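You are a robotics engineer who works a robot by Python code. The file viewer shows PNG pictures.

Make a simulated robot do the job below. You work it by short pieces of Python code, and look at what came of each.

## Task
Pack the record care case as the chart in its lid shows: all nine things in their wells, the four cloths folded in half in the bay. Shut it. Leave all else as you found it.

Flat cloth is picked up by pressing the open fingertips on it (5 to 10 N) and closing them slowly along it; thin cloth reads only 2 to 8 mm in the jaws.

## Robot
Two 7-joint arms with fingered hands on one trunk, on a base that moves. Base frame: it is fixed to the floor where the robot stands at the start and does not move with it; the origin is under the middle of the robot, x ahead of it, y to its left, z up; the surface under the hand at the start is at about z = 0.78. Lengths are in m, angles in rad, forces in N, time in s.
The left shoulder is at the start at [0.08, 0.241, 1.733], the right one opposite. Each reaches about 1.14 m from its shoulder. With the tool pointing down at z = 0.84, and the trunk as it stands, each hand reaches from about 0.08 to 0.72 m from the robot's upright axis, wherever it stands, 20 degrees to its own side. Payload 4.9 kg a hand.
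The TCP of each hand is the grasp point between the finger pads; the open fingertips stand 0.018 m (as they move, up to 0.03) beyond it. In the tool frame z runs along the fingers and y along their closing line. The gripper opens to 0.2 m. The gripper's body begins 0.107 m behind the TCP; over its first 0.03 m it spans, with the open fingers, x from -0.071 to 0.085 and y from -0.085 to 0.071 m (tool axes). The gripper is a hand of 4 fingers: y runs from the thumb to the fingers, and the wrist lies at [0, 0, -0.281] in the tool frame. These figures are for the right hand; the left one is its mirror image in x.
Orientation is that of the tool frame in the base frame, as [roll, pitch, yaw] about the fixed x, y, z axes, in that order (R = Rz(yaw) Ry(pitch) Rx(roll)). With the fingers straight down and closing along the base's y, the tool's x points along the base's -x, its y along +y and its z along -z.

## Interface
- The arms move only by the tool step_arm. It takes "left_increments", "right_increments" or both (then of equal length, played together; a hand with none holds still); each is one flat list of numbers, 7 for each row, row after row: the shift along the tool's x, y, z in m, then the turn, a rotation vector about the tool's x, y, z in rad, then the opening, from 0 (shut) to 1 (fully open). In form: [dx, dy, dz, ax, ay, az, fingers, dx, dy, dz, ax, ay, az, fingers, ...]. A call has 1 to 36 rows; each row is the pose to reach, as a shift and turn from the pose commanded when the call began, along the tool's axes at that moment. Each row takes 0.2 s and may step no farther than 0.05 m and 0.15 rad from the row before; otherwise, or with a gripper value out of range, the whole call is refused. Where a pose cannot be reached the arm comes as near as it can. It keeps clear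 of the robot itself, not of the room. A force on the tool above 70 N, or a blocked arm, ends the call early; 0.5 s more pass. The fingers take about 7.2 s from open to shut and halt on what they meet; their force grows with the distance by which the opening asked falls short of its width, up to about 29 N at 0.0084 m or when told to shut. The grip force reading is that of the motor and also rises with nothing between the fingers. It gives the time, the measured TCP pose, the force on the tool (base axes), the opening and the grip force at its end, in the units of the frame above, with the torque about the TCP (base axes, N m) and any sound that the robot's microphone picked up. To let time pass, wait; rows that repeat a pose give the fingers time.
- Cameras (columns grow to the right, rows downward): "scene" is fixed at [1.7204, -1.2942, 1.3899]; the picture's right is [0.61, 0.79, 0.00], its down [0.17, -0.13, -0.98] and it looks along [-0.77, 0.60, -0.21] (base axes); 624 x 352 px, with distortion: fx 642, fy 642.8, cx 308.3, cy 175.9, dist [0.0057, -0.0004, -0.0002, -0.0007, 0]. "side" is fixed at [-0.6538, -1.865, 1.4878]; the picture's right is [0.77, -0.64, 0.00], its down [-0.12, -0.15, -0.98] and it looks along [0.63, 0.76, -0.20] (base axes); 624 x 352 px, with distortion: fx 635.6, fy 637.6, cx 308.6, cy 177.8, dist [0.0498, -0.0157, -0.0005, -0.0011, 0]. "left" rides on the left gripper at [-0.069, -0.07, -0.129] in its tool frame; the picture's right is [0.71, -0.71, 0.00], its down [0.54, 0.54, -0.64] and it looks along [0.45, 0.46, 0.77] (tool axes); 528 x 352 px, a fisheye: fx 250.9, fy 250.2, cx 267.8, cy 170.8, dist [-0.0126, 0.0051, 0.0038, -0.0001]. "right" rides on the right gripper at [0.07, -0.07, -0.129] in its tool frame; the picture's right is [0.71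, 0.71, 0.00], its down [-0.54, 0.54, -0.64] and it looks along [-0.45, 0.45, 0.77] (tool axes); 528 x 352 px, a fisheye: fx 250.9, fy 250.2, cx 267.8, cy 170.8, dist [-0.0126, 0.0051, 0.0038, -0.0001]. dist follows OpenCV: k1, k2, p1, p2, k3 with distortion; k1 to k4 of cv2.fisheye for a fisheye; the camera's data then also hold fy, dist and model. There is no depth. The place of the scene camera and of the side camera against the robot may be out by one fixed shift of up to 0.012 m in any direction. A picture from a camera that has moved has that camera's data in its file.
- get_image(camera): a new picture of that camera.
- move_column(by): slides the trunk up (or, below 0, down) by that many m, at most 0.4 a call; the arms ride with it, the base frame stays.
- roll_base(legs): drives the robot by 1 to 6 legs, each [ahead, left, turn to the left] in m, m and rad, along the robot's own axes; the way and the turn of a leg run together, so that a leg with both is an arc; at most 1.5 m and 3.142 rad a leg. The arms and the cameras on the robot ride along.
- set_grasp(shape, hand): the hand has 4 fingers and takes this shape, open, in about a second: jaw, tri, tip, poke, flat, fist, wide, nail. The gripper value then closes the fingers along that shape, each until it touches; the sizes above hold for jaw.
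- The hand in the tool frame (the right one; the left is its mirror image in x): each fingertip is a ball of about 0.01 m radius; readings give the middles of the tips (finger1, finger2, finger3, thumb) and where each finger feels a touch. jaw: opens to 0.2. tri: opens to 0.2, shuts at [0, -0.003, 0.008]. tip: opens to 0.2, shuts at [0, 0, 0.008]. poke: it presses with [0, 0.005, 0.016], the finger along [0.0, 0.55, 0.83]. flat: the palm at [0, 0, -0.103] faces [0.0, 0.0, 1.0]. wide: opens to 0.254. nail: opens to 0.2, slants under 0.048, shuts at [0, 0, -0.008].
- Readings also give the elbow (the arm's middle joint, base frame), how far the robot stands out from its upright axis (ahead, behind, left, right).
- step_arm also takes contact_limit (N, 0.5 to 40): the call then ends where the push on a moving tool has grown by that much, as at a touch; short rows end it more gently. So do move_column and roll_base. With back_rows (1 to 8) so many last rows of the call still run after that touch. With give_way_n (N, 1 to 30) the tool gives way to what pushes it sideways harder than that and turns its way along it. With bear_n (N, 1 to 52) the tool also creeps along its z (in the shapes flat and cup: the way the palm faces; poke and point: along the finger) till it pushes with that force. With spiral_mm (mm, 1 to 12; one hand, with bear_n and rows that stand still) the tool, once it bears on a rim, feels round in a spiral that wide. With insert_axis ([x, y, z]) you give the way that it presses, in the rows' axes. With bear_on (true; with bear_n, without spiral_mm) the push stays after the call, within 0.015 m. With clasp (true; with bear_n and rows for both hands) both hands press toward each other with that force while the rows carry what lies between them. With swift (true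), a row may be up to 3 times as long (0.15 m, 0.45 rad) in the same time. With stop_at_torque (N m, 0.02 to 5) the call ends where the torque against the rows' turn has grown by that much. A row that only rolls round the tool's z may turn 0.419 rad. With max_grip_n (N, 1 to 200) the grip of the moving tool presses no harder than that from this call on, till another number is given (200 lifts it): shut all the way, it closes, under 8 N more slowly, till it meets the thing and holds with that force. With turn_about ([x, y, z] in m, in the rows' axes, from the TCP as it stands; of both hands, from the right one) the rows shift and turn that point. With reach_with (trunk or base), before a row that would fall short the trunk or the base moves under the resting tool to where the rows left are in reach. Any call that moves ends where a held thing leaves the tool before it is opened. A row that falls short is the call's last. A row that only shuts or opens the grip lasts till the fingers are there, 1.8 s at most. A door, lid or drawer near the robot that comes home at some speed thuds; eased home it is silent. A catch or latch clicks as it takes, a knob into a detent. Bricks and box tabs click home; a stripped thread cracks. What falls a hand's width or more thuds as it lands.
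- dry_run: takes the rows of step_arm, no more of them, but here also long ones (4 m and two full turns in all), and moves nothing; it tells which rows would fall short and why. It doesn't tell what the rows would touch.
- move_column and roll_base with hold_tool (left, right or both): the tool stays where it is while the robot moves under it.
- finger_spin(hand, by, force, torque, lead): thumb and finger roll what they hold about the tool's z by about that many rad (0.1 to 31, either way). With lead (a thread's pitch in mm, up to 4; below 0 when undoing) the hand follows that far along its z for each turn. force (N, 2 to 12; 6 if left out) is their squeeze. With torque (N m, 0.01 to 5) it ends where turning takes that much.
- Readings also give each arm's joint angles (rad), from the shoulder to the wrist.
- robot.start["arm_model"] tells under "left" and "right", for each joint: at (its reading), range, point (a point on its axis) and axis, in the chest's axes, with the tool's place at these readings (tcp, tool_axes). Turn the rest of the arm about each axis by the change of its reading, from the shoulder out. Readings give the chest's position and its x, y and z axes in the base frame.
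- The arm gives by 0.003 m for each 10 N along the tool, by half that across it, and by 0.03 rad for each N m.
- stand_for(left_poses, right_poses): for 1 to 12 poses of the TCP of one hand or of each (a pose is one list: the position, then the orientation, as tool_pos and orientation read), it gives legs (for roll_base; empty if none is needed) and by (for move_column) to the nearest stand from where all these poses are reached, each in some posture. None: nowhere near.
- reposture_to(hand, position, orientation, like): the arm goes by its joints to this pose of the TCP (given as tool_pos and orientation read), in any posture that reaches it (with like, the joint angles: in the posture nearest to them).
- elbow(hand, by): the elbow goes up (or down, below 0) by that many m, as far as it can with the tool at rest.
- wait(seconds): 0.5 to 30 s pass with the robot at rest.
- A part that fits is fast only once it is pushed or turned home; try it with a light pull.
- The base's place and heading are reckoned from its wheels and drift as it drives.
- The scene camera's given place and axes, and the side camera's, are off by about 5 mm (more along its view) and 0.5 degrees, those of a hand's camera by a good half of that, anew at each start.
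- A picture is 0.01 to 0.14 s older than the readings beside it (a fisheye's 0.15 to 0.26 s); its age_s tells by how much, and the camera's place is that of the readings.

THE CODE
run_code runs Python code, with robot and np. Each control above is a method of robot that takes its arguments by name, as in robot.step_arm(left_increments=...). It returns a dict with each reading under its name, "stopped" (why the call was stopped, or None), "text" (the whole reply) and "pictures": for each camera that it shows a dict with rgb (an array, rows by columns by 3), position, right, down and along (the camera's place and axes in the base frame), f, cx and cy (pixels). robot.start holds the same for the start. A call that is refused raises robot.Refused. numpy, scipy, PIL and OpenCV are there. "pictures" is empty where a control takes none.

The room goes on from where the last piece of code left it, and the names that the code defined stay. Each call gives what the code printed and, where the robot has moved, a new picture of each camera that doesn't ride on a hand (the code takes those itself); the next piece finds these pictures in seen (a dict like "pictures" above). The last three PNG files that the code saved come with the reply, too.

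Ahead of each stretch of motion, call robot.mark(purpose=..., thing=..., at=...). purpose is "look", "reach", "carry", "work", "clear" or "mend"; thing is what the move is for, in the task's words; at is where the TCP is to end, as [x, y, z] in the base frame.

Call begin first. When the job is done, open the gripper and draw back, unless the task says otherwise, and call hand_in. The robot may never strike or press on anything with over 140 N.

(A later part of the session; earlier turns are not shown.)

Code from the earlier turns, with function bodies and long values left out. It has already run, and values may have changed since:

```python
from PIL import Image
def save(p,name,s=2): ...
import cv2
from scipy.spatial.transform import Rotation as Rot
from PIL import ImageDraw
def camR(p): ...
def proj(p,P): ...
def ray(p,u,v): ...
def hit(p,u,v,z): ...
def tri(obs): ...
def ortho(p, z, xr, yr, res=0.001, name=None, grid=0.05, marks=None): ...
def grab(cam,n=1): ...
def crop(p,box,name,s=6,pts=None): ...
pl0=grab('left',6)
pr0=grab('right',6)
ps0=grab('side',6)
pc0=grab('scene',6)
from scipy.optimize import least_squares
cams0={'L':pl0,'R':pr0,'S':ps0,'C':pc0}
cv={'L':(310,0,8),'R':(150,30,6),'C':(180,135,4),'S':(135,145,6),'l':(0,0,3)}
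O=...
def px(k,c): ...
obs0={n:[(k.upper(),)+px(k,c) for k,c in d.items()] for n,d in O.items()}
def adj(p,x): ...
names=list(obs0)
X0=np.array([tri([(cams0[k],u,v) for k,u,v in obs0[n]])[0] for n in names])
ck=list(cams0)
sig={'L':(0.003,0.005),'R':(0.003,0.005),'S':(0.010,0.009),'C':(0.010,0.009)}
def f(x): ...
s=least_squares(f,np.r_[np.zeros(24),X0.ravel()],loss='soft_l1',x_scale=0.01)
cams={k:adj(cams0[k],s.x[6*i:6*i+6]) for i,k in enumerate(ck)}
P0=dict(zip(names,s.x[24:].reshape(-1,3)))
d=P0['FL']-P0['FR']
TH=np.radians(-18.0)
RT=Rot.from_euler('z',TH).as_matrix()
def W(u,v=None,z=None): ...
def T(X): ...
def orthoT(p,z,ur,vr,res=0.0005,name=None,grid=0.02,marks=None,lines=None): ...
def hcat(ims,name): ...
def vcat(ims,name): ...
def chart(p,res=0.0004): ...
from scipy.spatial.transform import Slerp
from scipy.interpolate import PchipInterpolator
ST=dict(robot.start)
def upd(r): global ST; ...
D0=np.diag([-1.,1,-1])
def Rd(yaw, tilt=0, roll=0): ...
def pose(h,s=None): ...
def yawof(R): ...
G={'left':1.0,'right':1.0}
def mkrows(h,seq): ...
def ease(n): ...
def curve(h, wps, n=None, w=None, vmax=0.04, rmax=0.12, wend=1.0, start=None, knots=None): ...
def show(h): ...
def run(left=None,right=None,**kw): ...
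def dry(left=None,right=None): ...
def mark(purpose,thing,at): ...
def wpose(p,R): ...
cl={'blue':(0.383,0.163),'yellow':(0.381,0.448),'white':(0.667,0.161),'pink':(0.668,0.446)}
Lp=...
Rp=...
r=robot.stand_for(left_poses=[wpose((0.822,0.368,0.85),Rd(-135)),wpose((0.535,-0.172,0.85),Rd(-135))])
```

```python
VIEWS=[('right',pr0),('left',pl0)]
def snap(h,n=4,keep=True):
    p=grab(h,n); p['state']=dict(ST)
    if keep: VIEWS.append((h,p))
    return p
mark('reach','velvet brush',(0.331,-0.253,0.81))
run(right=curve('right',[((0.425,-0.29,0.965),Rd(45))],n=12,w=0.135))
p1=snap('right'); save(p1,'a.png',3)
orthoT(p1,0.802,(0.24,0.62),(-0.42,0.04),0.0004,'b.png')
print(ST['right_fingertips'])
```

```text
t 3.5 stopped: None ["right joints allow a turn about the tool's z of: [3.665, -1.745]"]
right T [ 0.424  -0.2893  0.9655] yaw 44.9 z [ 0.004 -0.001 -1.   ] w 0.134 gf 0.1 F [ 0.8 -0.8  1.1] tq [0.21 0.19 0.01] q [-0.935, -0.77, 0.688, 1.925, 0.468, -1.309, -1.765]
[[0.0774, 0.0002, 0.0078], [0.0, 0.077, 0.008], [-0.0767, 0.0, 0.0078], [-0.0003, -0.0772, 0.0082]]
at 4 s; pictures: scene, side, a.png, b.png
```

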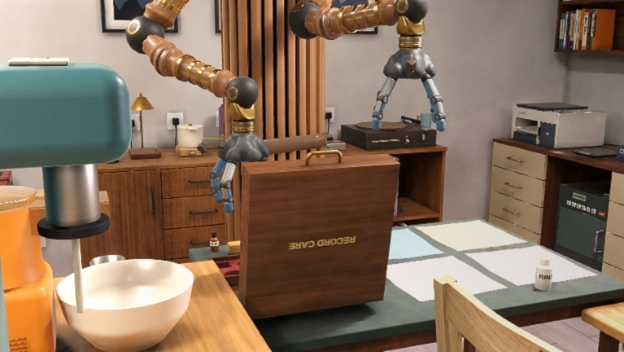

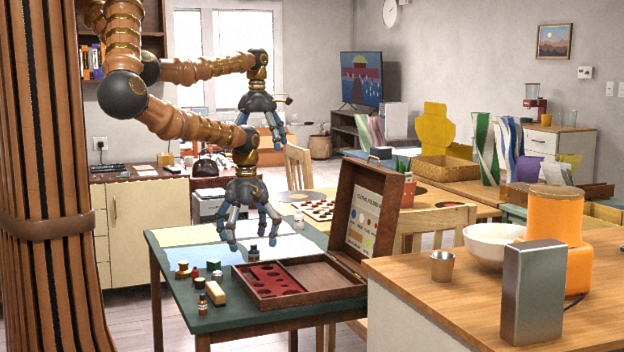

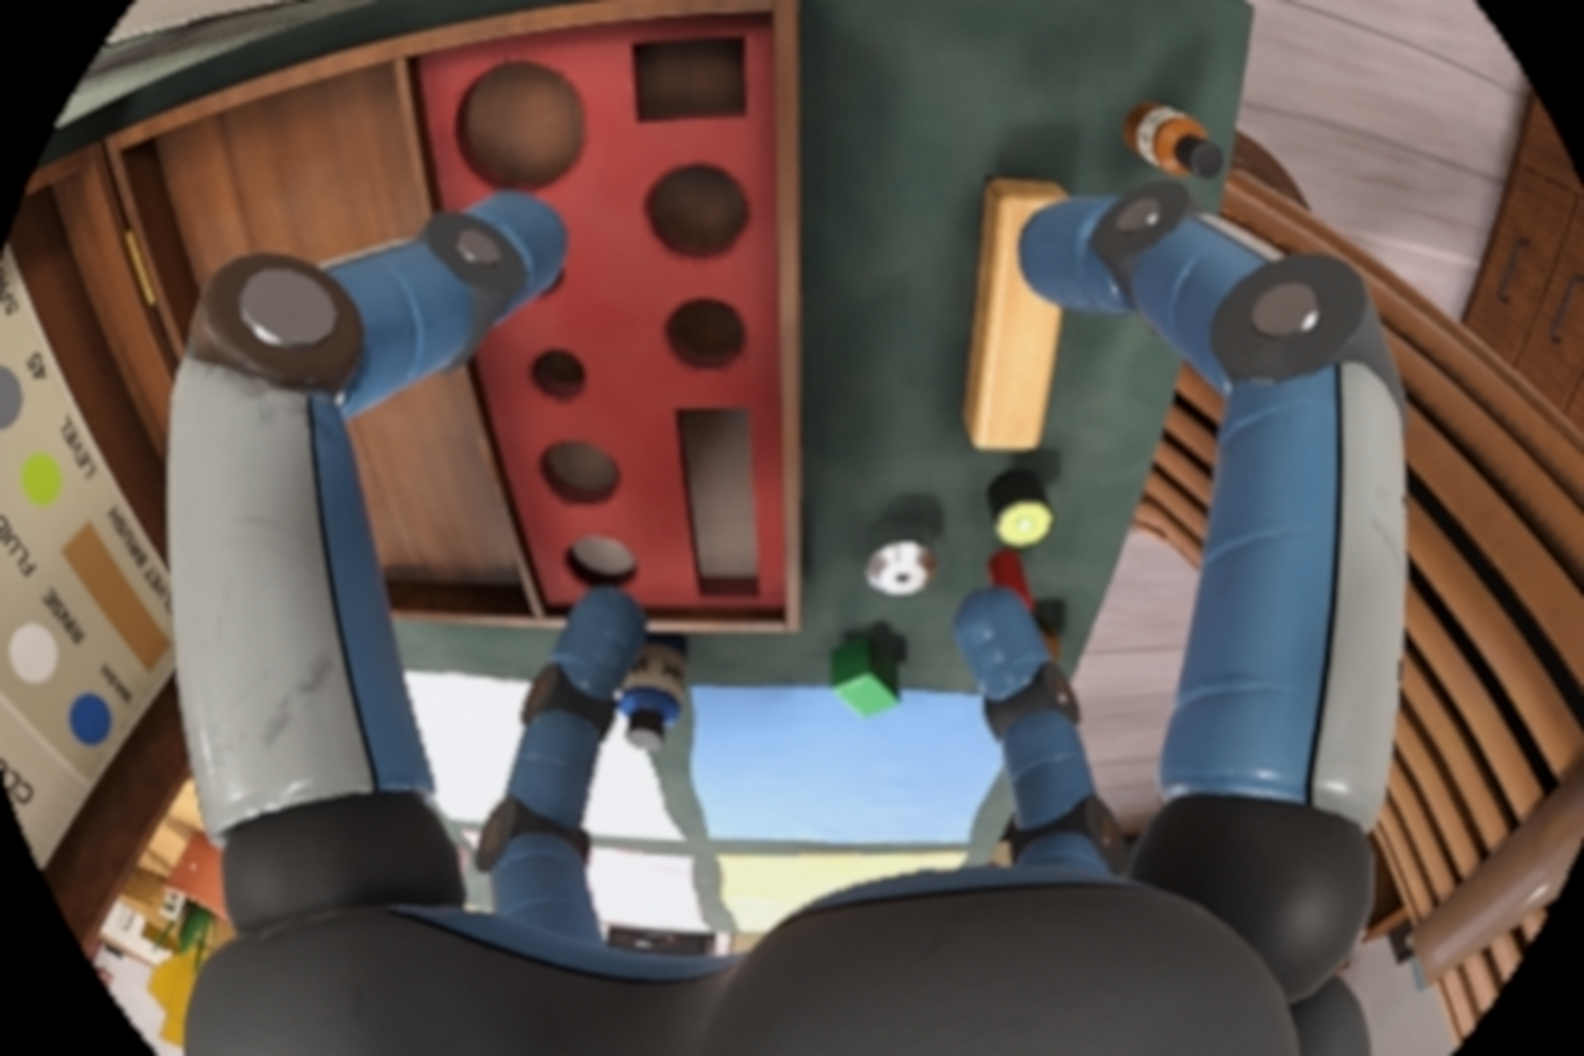

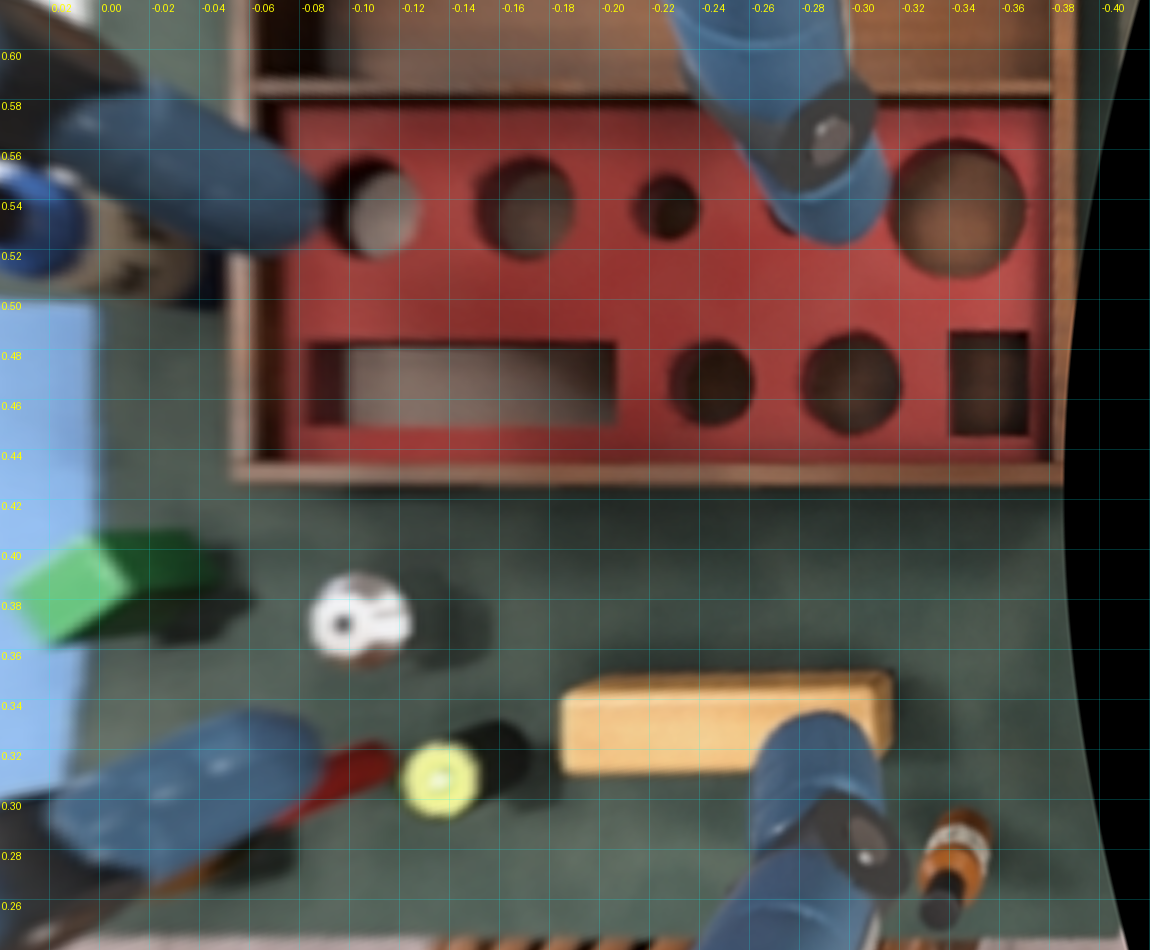

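```python
from scipy.ndimage import map_coordinates, gaussian_filter1d
HE={'right':np.zeros(6),'left':np.zeros(6)}
def cor(h,p,x=None):
    x=HE[h] if x is None else x
    C=camR(p).T; q=dict(p)
    q['position']=p['position']+C@x[:3]
    C2=C@Rot.from_rotvec(x[3:6]).as_matrix()
    q['right'],q['down'],q['along']=C2[:,0],C2[:,1],C2[:,2]
    return q
def rays(p,uv):
    uv=np.asarray(uv,float).reshape(-1,2); d=p['dist']
    x=(uv[:,0]-p['cx'])/p['f']; y=(uv[:,1]-p['cy'])/p['fy']; td=np.hypot(x,y); th=td.copy()
    for i in range(10): th=td/(1+d[0]*th**2+d[1]*th**4+d[2]*th**6+d[3]*th**8)
    r=np.stack([np.sin(th)*x/td,np.sin(th)*y/td,np.cos(th)],1)
    return r@camR(p)
def hitsT(p,uv,z):
    r=rays(p,uv); t=(z-p['position'][2])/r[:,2]; return T(p['position']+t[:,None]*r)
def samp(p,uv):
    return np.stack([map_coordinates(p['rgb'][...,c].astype(float),[uv[...,1],uv[...,0]],order=1,cval=-1) for c in range(3)],-1)
WELL={'wash':[0.5355,-0.110,0.019],'rinse':[0.535,-0.172,0.020],'sty':[0.5355,-0.229,0.013],'red':[0.535,-0.280,0.011],'weight':[0.535,-0.341,0.0275],
      'level':[0.466,-0.2457,0.017],'a45':[0.466,-0.302,0.020],'brush':[0.466,-0.148,0.017,0.061],'green':[0.466,-0.3565,0.0205,0.0155]}
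ZF=0.802; CTH=0.0
def outline(w,n=36):
    if len(w)==3:
        a=np.arange(n)*2*np.pi/n; N=np.stack([np.cos(a),np.sin(a)],1); return np.array(w[:2])+w[2]*N,N
    P=[];N=[]
    for ax in(0,1):
        m=int(w[3-ax]/0.002)
        for sg in(1,-1):
            for t in np.linspace(-w[3-ax]+0.005,w[3-ax]-0.005,m):
                q=[0,0]; q[ax]=sg*w[2+ax]; q[1-ax]=t; nn=[0,0]; nn[ax]=sg; P.append(q); N.append(nn)
    return np.array(P)+w[:2],np.array(N,float)
def welledges(h,p,names=None,rng=0.006):
    q=cor(h,p); out=[]
    ts=np.linspace(-rng,rng,49)
    for n,w in WELL.items():
        if names is not None and n not in names: continue
        P,N=outline(w)
        for a,b in zip(P,N):
            X=np.c_[a+ts[:,None]*b,np.full(len(ts),ZF)]; uv=proj(q,W(X)); c=samp(p,uv)
            if (c<0).any(): continue
            red=c[:,0]-c[:,1]; o=c[-8:].mean(0); i=c[:8].mean(0)
            if o[0]-o[1]<55 or (c[:,2]-c[:,0]).max()>8: continue
            ro=o[0]-o[1]; ri=i[0]-i[1]
            if ro-ri<28 or ri<3: continue
            if abs(red[-1]-red[-8])>0.2*(ro-ri): continue
            g=np.gradient(gaussian_filter1d(red,2)); k=np.argmax(g[6:-6])+6
            lo,hi=max(0,k-9),min(len(ts),k+10); gg=np.clip(g[lo:hi]-0.4*g[k],0,None); t=(gg*ts[lo:hi]).sum()/gg.sum()
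            out.append((n,)+tuple(proj(q,W(np.r_[a+t*b,ZF]))))
    return out
def wres(w,X,th=0):
    d=X[:,:2]-w[:2]
    if len(w)==3: return np.linalg.norm(d,axis=1)-w[2]
    d=d@np.array([[np.cos(th),-np.sin(th)],[np.sin(th),np.cos(th)]])
    return np.maximum(abs(d[:,0])-w[2],abs(d[:,1])-w[3])
def tipsW(h,p):
    s=p['state']; R=Rot.from_euler('xyz',s[h+'_orientation']).as_matrix()
    return np.array(s[h+'_tool_pos'])+np.array(s[h+'_fingertips'])@R.T
pr0['state']=dict(robot.start); pl0['state']=dict(robot.start)
def overlay(h,p,name=None,s=3,pts=None,tips=True,px=None,box=None):
    q=cor(h,p); im=Image.fromarray(p['rgb']).resize((528*s,352*s),Image.BICUBIC); D=ImageDraw.Draw(im)
    def dot(uv,col):
        for a in uv: D.ellipse([(a[0]+.5)*s-1,(a[1]+.5)*s-1,(a[0]+.5)*s+1,(a[1]+.5)*s+1],fill=col)
    if tips:
        for c in tipsW(h,p):
            d=c-q['position']; d/=np.linalg.norm(d); e1=np.cross(d,[0.3,0.5,1]); e1/=np.linalg.norm(e1); e2=np.cross(d,e1)
            a=np.arange(24)*np.pi/12; dot(proj(q,c+0.01*(np.cos(a)[:,None]*e1+np.sin(a)[:,None]*e2)),(255,255,0))
    if pts is not None: dot(proj(q,W(np.array(pts))),(0,255,0))
    if px is not None: dot(px,(0,255,255))
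    if box: im=im.crop([b*s for b in box])
    if name: im.save(name)
    return im
E=[welledges(h,p) for h,p in VIEWS]; print([len(e) for e in E])
overlay('right',p1,'a.png',4,px=[e[1:] for e in E[2]],box=(100,0,430,260))
overlay('right',pr0,'b.png',4,px=[e[1:] for e in E[0]],box=(90,10,440,260))
overlay('left',pl0,'c.png',4,px=[e[1:] for e in E[1]],box=(90,0,490,260))
```

```text
[338, 225, 287]
at 4 s; pictures: a.png, b.png, c.png
```

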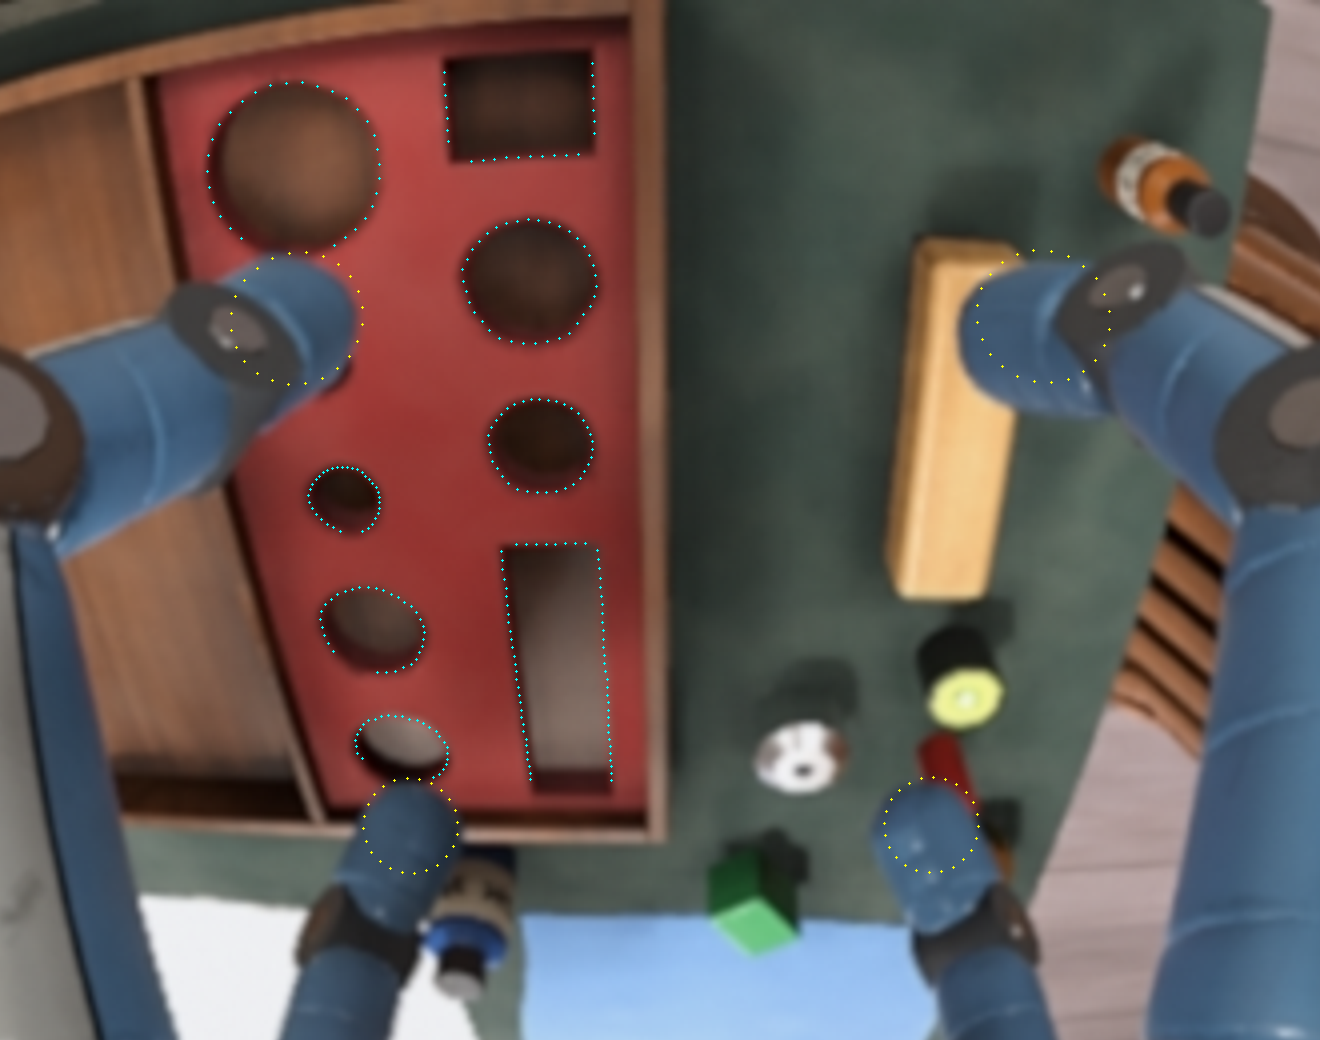

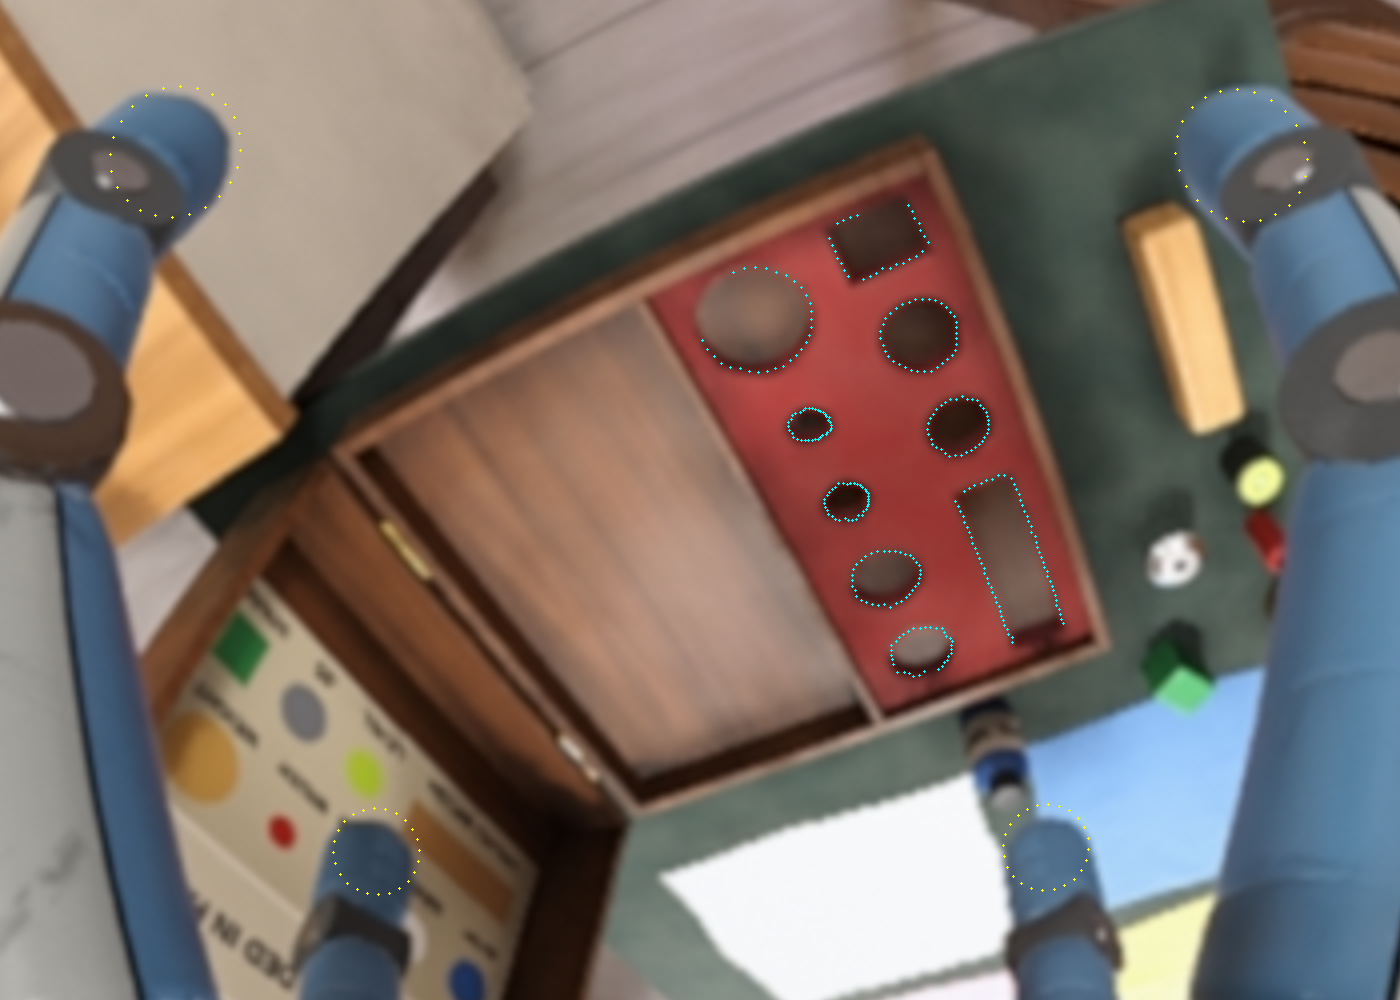

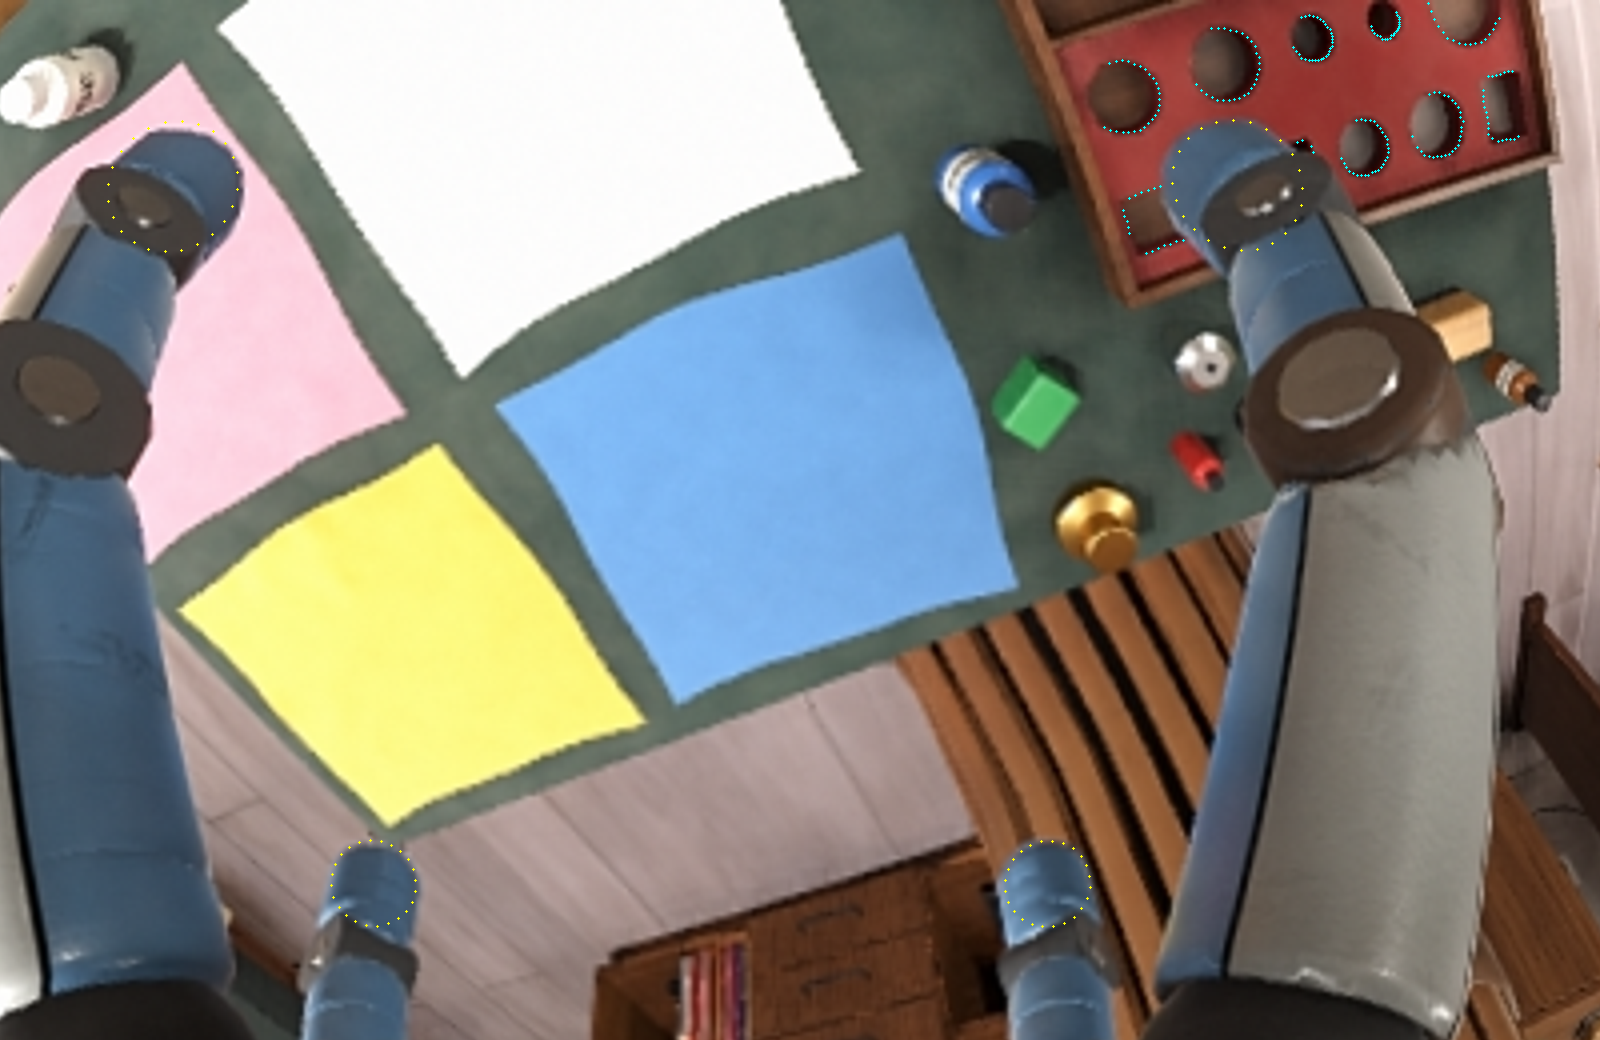

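```python
def tipedges(h,p):
    q=cor(h,p); out=[]; s=p['state']; R=Rot.from_euler('xyz',s[h+'_orientation']).as_matrix()
    ft=np.array(s[h+'_fingertips'])
    for c,f0 in zip(tipsW(h,p),ft):
        rr=np.hypot(*f0[:2]); 
        if rr<0.03: continue
        rad=R@np.r_[f0[:2]/rr,0]; sl=np.interp(rr,[0.01,0.11],[0.9,0.0]); dist=R[:,2]*np.cos(sl)-rad*np.sin(sl)
        d=c-q['position']; d/=np.linalg.norm(d); e1=dist-d*(dist@d); e1/=np.linalg.norm(e1); e2=np.cross(d,e1)
        ts=np.linspace(0.005,0.015,41)
        for a in np.radians(np.arange(-80,81,16)):
            uv=proj(q,c+ts[:,None]*(np.cos(a)*e1+np.sin(a)*e2)); col=samp(p,uv)
            i=col[:6].mean(0); o=col[-6:].mean(0)
            if i[2]-i[0]<25 or np.linalg.norm(i-o)<35 or np.linalg.norm(col[-1]-col[-7])>0.25*np.linalg.norm(i-o): continue
            y=(col-i)@(o-i)/((o-i)@(o-i)); k=np.argmax(y>0.5)
            if k<3: continue
            t=k-1+(0.5-y[k-1])/(y[k]-y[k-1]); out.append(np.r_[c,a,uv[k-1]+(t-k+1)*(uv[k]-uv[k-1])])
    return np.array(out)
def fitall(verbose=True):
    global ZF,CTH
    for h,p in VIEWS:
        if 'E' not in p: p['E']=welledges(h,p)
        if 'TE' not in p: p['TE']=tipedges(h,p)
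    wn=list(WELL); off=np.r_[0,np.cumsum([len(WELL[n]) for n in wn])]; nv=len(VIEWS)
    x0=np.r_[HE['right'],HE['left'],ZF,CTH,0.01,0,np.concatenate([WELL[n] for n in wn]),np.zeros(6*nv)]
    b=16+off[-1]
    def f(x,rep=False):
        he={'right':x[:6],'left':x[6:12]}; r=[x[:3]/0.003,x[3:6]/0.005,x[6:9]/0.003,x[9:12]/0.005,[(x[12]-0.802)/0.004,(x[14]-0.01)/0.001,x[15]/0.001]]
        for i,(h,p) in enumerate(VIEWS):
            dx=x[b+6*i:b+6*i+6]; r+=[dx[:3]/0.0005,dx[3:]/0.0012]
            q=cor(h,p,he[h]+dx)
            if len(p['E']):
                uv=np.array([e[1:] for e in p['E']]); X=hitsT(q,uv,x[12]); nm=np.array([e[0] for e in p['E']])
                sc=np.linalg.norm(W(X)-q['position'],axis=1)/250
                e=np.zeros(len(uv))
                for j,n in enumerate(wn):
                    m=nm==n
                    if m.any(): e[m]=wres(x[16+off[j]:16+off[j+1]],X[m],x[13])
                r.append(e/sc/0.7)
                if rep: print(i,h,len(e),'rms mm %.2f'%(1000*np.median(abs(e))*1.48),'dx',(dx*1000).round(1))
            TE=p['TE']
            if len(TE):
                ry=rays(q,TE[:,4:6]); d=TE[:,:3]-q['position']; dist=np.linalg.norm(np.cross(ry,d),axis=1)
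                r.append((dist-x[14]-x[15]*np.cos(TE[:,3])**2)/0.0025)
        return np.concatenate(r)
    s=least_squares(f,x0,loss='soft_l1',x_scale=0.002); x=s.x
    HE['right']=x[:6]; HE['left']=x[6:12]; ZF=x[12]; CTH=x[13]
    for j,n in enumerate(wn): WELL[n]=list(x[16+off[j]:16+off[j+1]])
    sd=np.sqrt(np.diag(np.linalg.inv(s.jac.T@s.jac)))
    if verbose:
        f(x,True); print('HE r',(x[:6]*1000).round(1),'l',(x[6:12]*1000).round(1),'ZF %.4f +- %.4f'%(ZF,sd[12]),'th %.2f'%np.degrees(CTH),'tip',x[14:16].round(4))
        for j,n in enumerate(wn): print(n,np.round(WELL[n],4),(sd[16+off[j]:16+off[j]+2]*1000).round(1))
fitall()
orthoT(cor('right',p1),0.808,(0.26,0.42),(-0.38,0.04),0.0003,'a.png',grid=0.01)
orthoT(cor('right',pr0),0.808,(0.26,0.42),(-0.38,0.04),0.0003,'b.png',grid=0.01)
crop(seen['side'],(205,165,295,260),'c.png',10)
```

```text
0 right 338 rms mm 0.72 dx [ 0.2 -0.1  0.1 -0.3  0.3  0.3]
1 left 225 rms mm 0.59 dx [ 0.  -0.  -0.  -0.1 -0.1  0.2]
2 right 287 rms mm 0.28 dx [-0.2 -0.  -0.1  0.1 -0.1 -0.1]
HE r [ 0.4 -2.5  0.8 -2.7  3.6  2.5] l [ 0.5 -1.  -0.8 -1.9 -1.4  4.5] ZF 0.8011 +- 0.0018 th 0.05 tip [ 0.0106 -0.0001]
wash [ 0.5347 -0.1096  0.0193] [0.9 0.9]
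rinse [ 0.5349 -0.1713  0.02  ] [0.8 0.9]
sty [ 0.535  -0.2281  0.0126] [0.8 0.8]
red [ 0.5343 -0.2796  0.0101] [0.8 0.8]
weight [ 0.5346 -0.3432  0.0276] [0.8 0.8]
level [ 0.4652 -0.2453  0.0169] [0.8 0.8]
a45 [ 0.4651 -0.3015  0.0198] [0.7 0.7]
brush [ 0.4648 -0.1476  0.0169  0.0603] [0.8 0.8]
green [ 0.465  -0.3561  0.0207  0.0154] [0.8 0.8]
at 4 s; pictures: a.png, b.png, c.png
```

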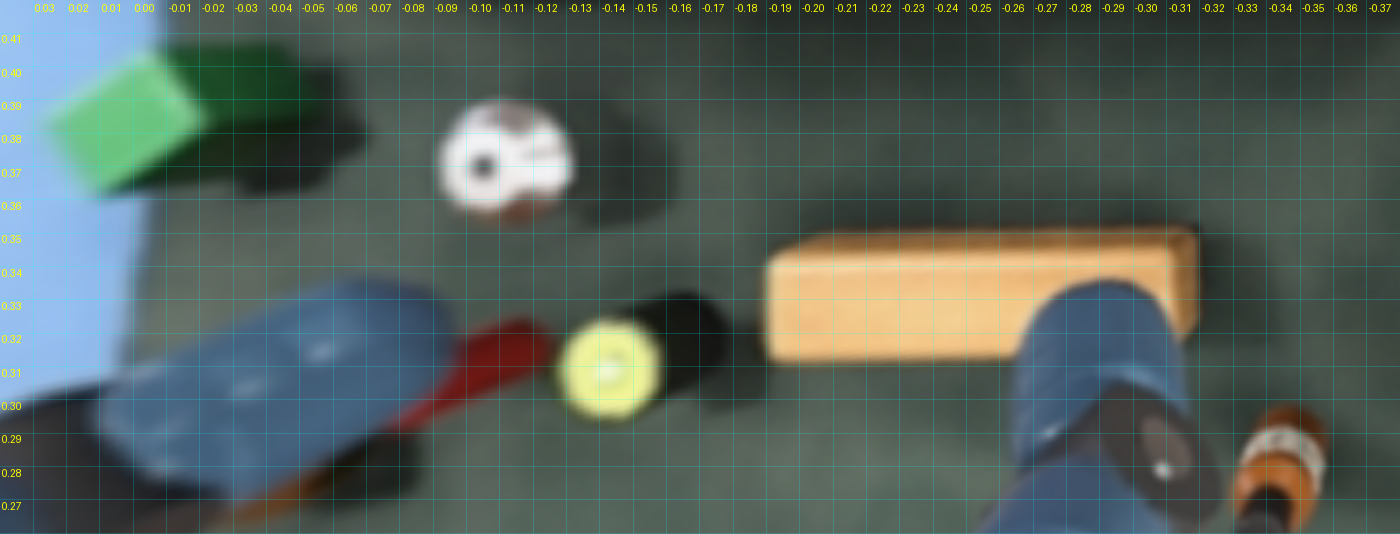

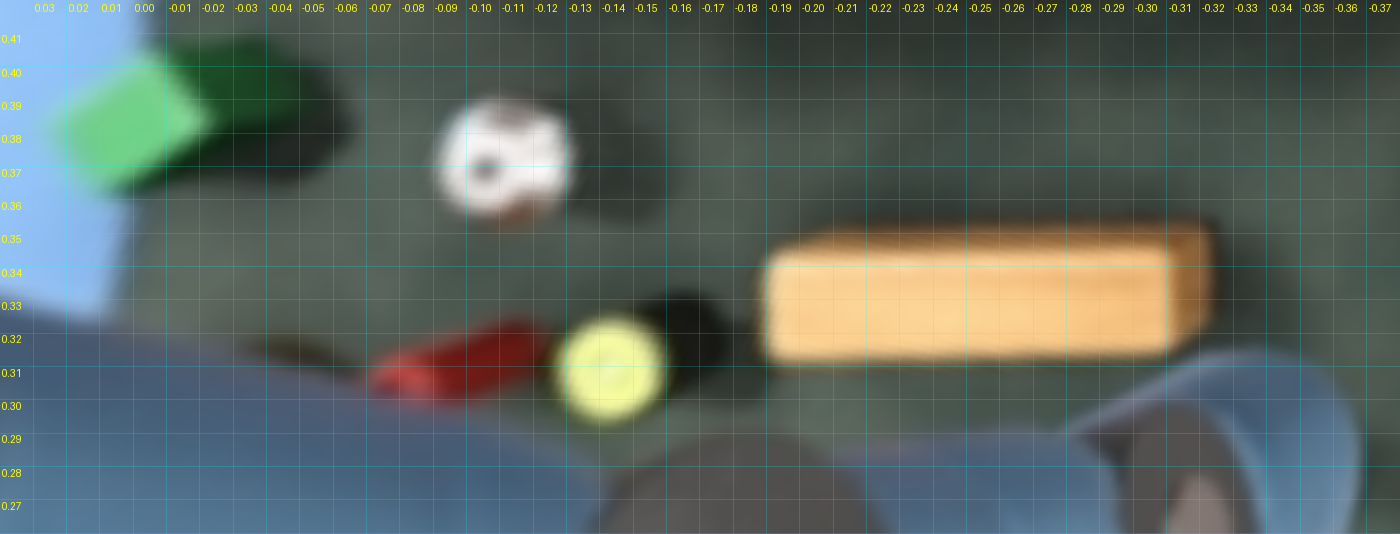

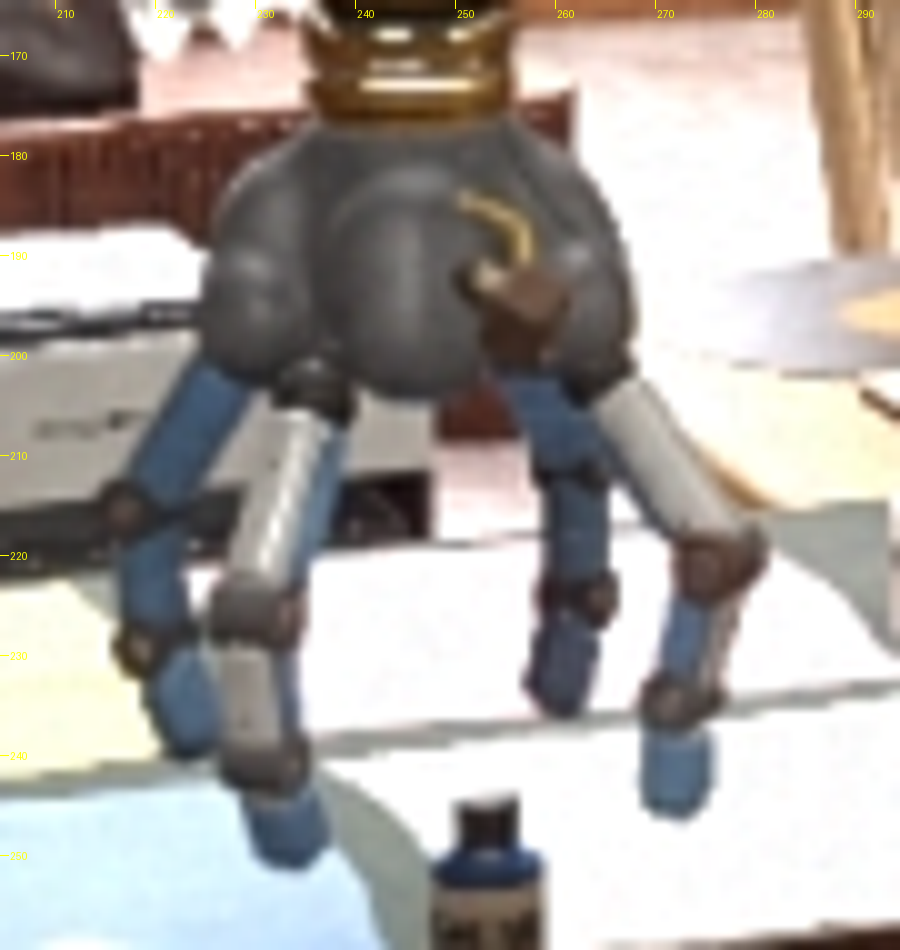

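```python
run(right=curve('right',[((0.345,-0.257,0.895),None),((0.329,-0.251,0.838),Rd(46.2))],n=12,w=0.072,wend=0.9))
p2=snap('right'); overlay('right',p2,'a.png',3)
orthoT(cor('right',p2),0.810,(0.26,0.42),(-0.38,-0.10),0.0002,'b.png',grid=0.01)
crop(seen['side'],(165,215,275,330),'c.png',9) if False else None
ps=grab('side',4); crop(ps,(165,205,275,330),'c.png',8)
print(ST['right_fingertips'])
```

```text
t 6.3 stopped: None ["right joints allow a turn about the tool's z of: [2.443, -2.269]"]
right T [ 0.3282 -0.251   0.8384] yaw 46.4 z [-0.002 -0.001 -1.   ] w 0.0711 gf 0.1 F [ 0.9 -1.8  0.7] tq [ 0.34  0.17 -0.02] q [-0.86, -0.71, 0.403, 1.674, 0.3, -1.025, -1.679]
[[0.0441, 0.0001, 0.0084], [-0.0006, 0.0437, 0.0077], [-0.0433, -0.0002, 0.0072], [-0.0001, -0.0449, 0.0079]]
at 6 s; pictures: scene, side, a.png, b.png, c.png
```

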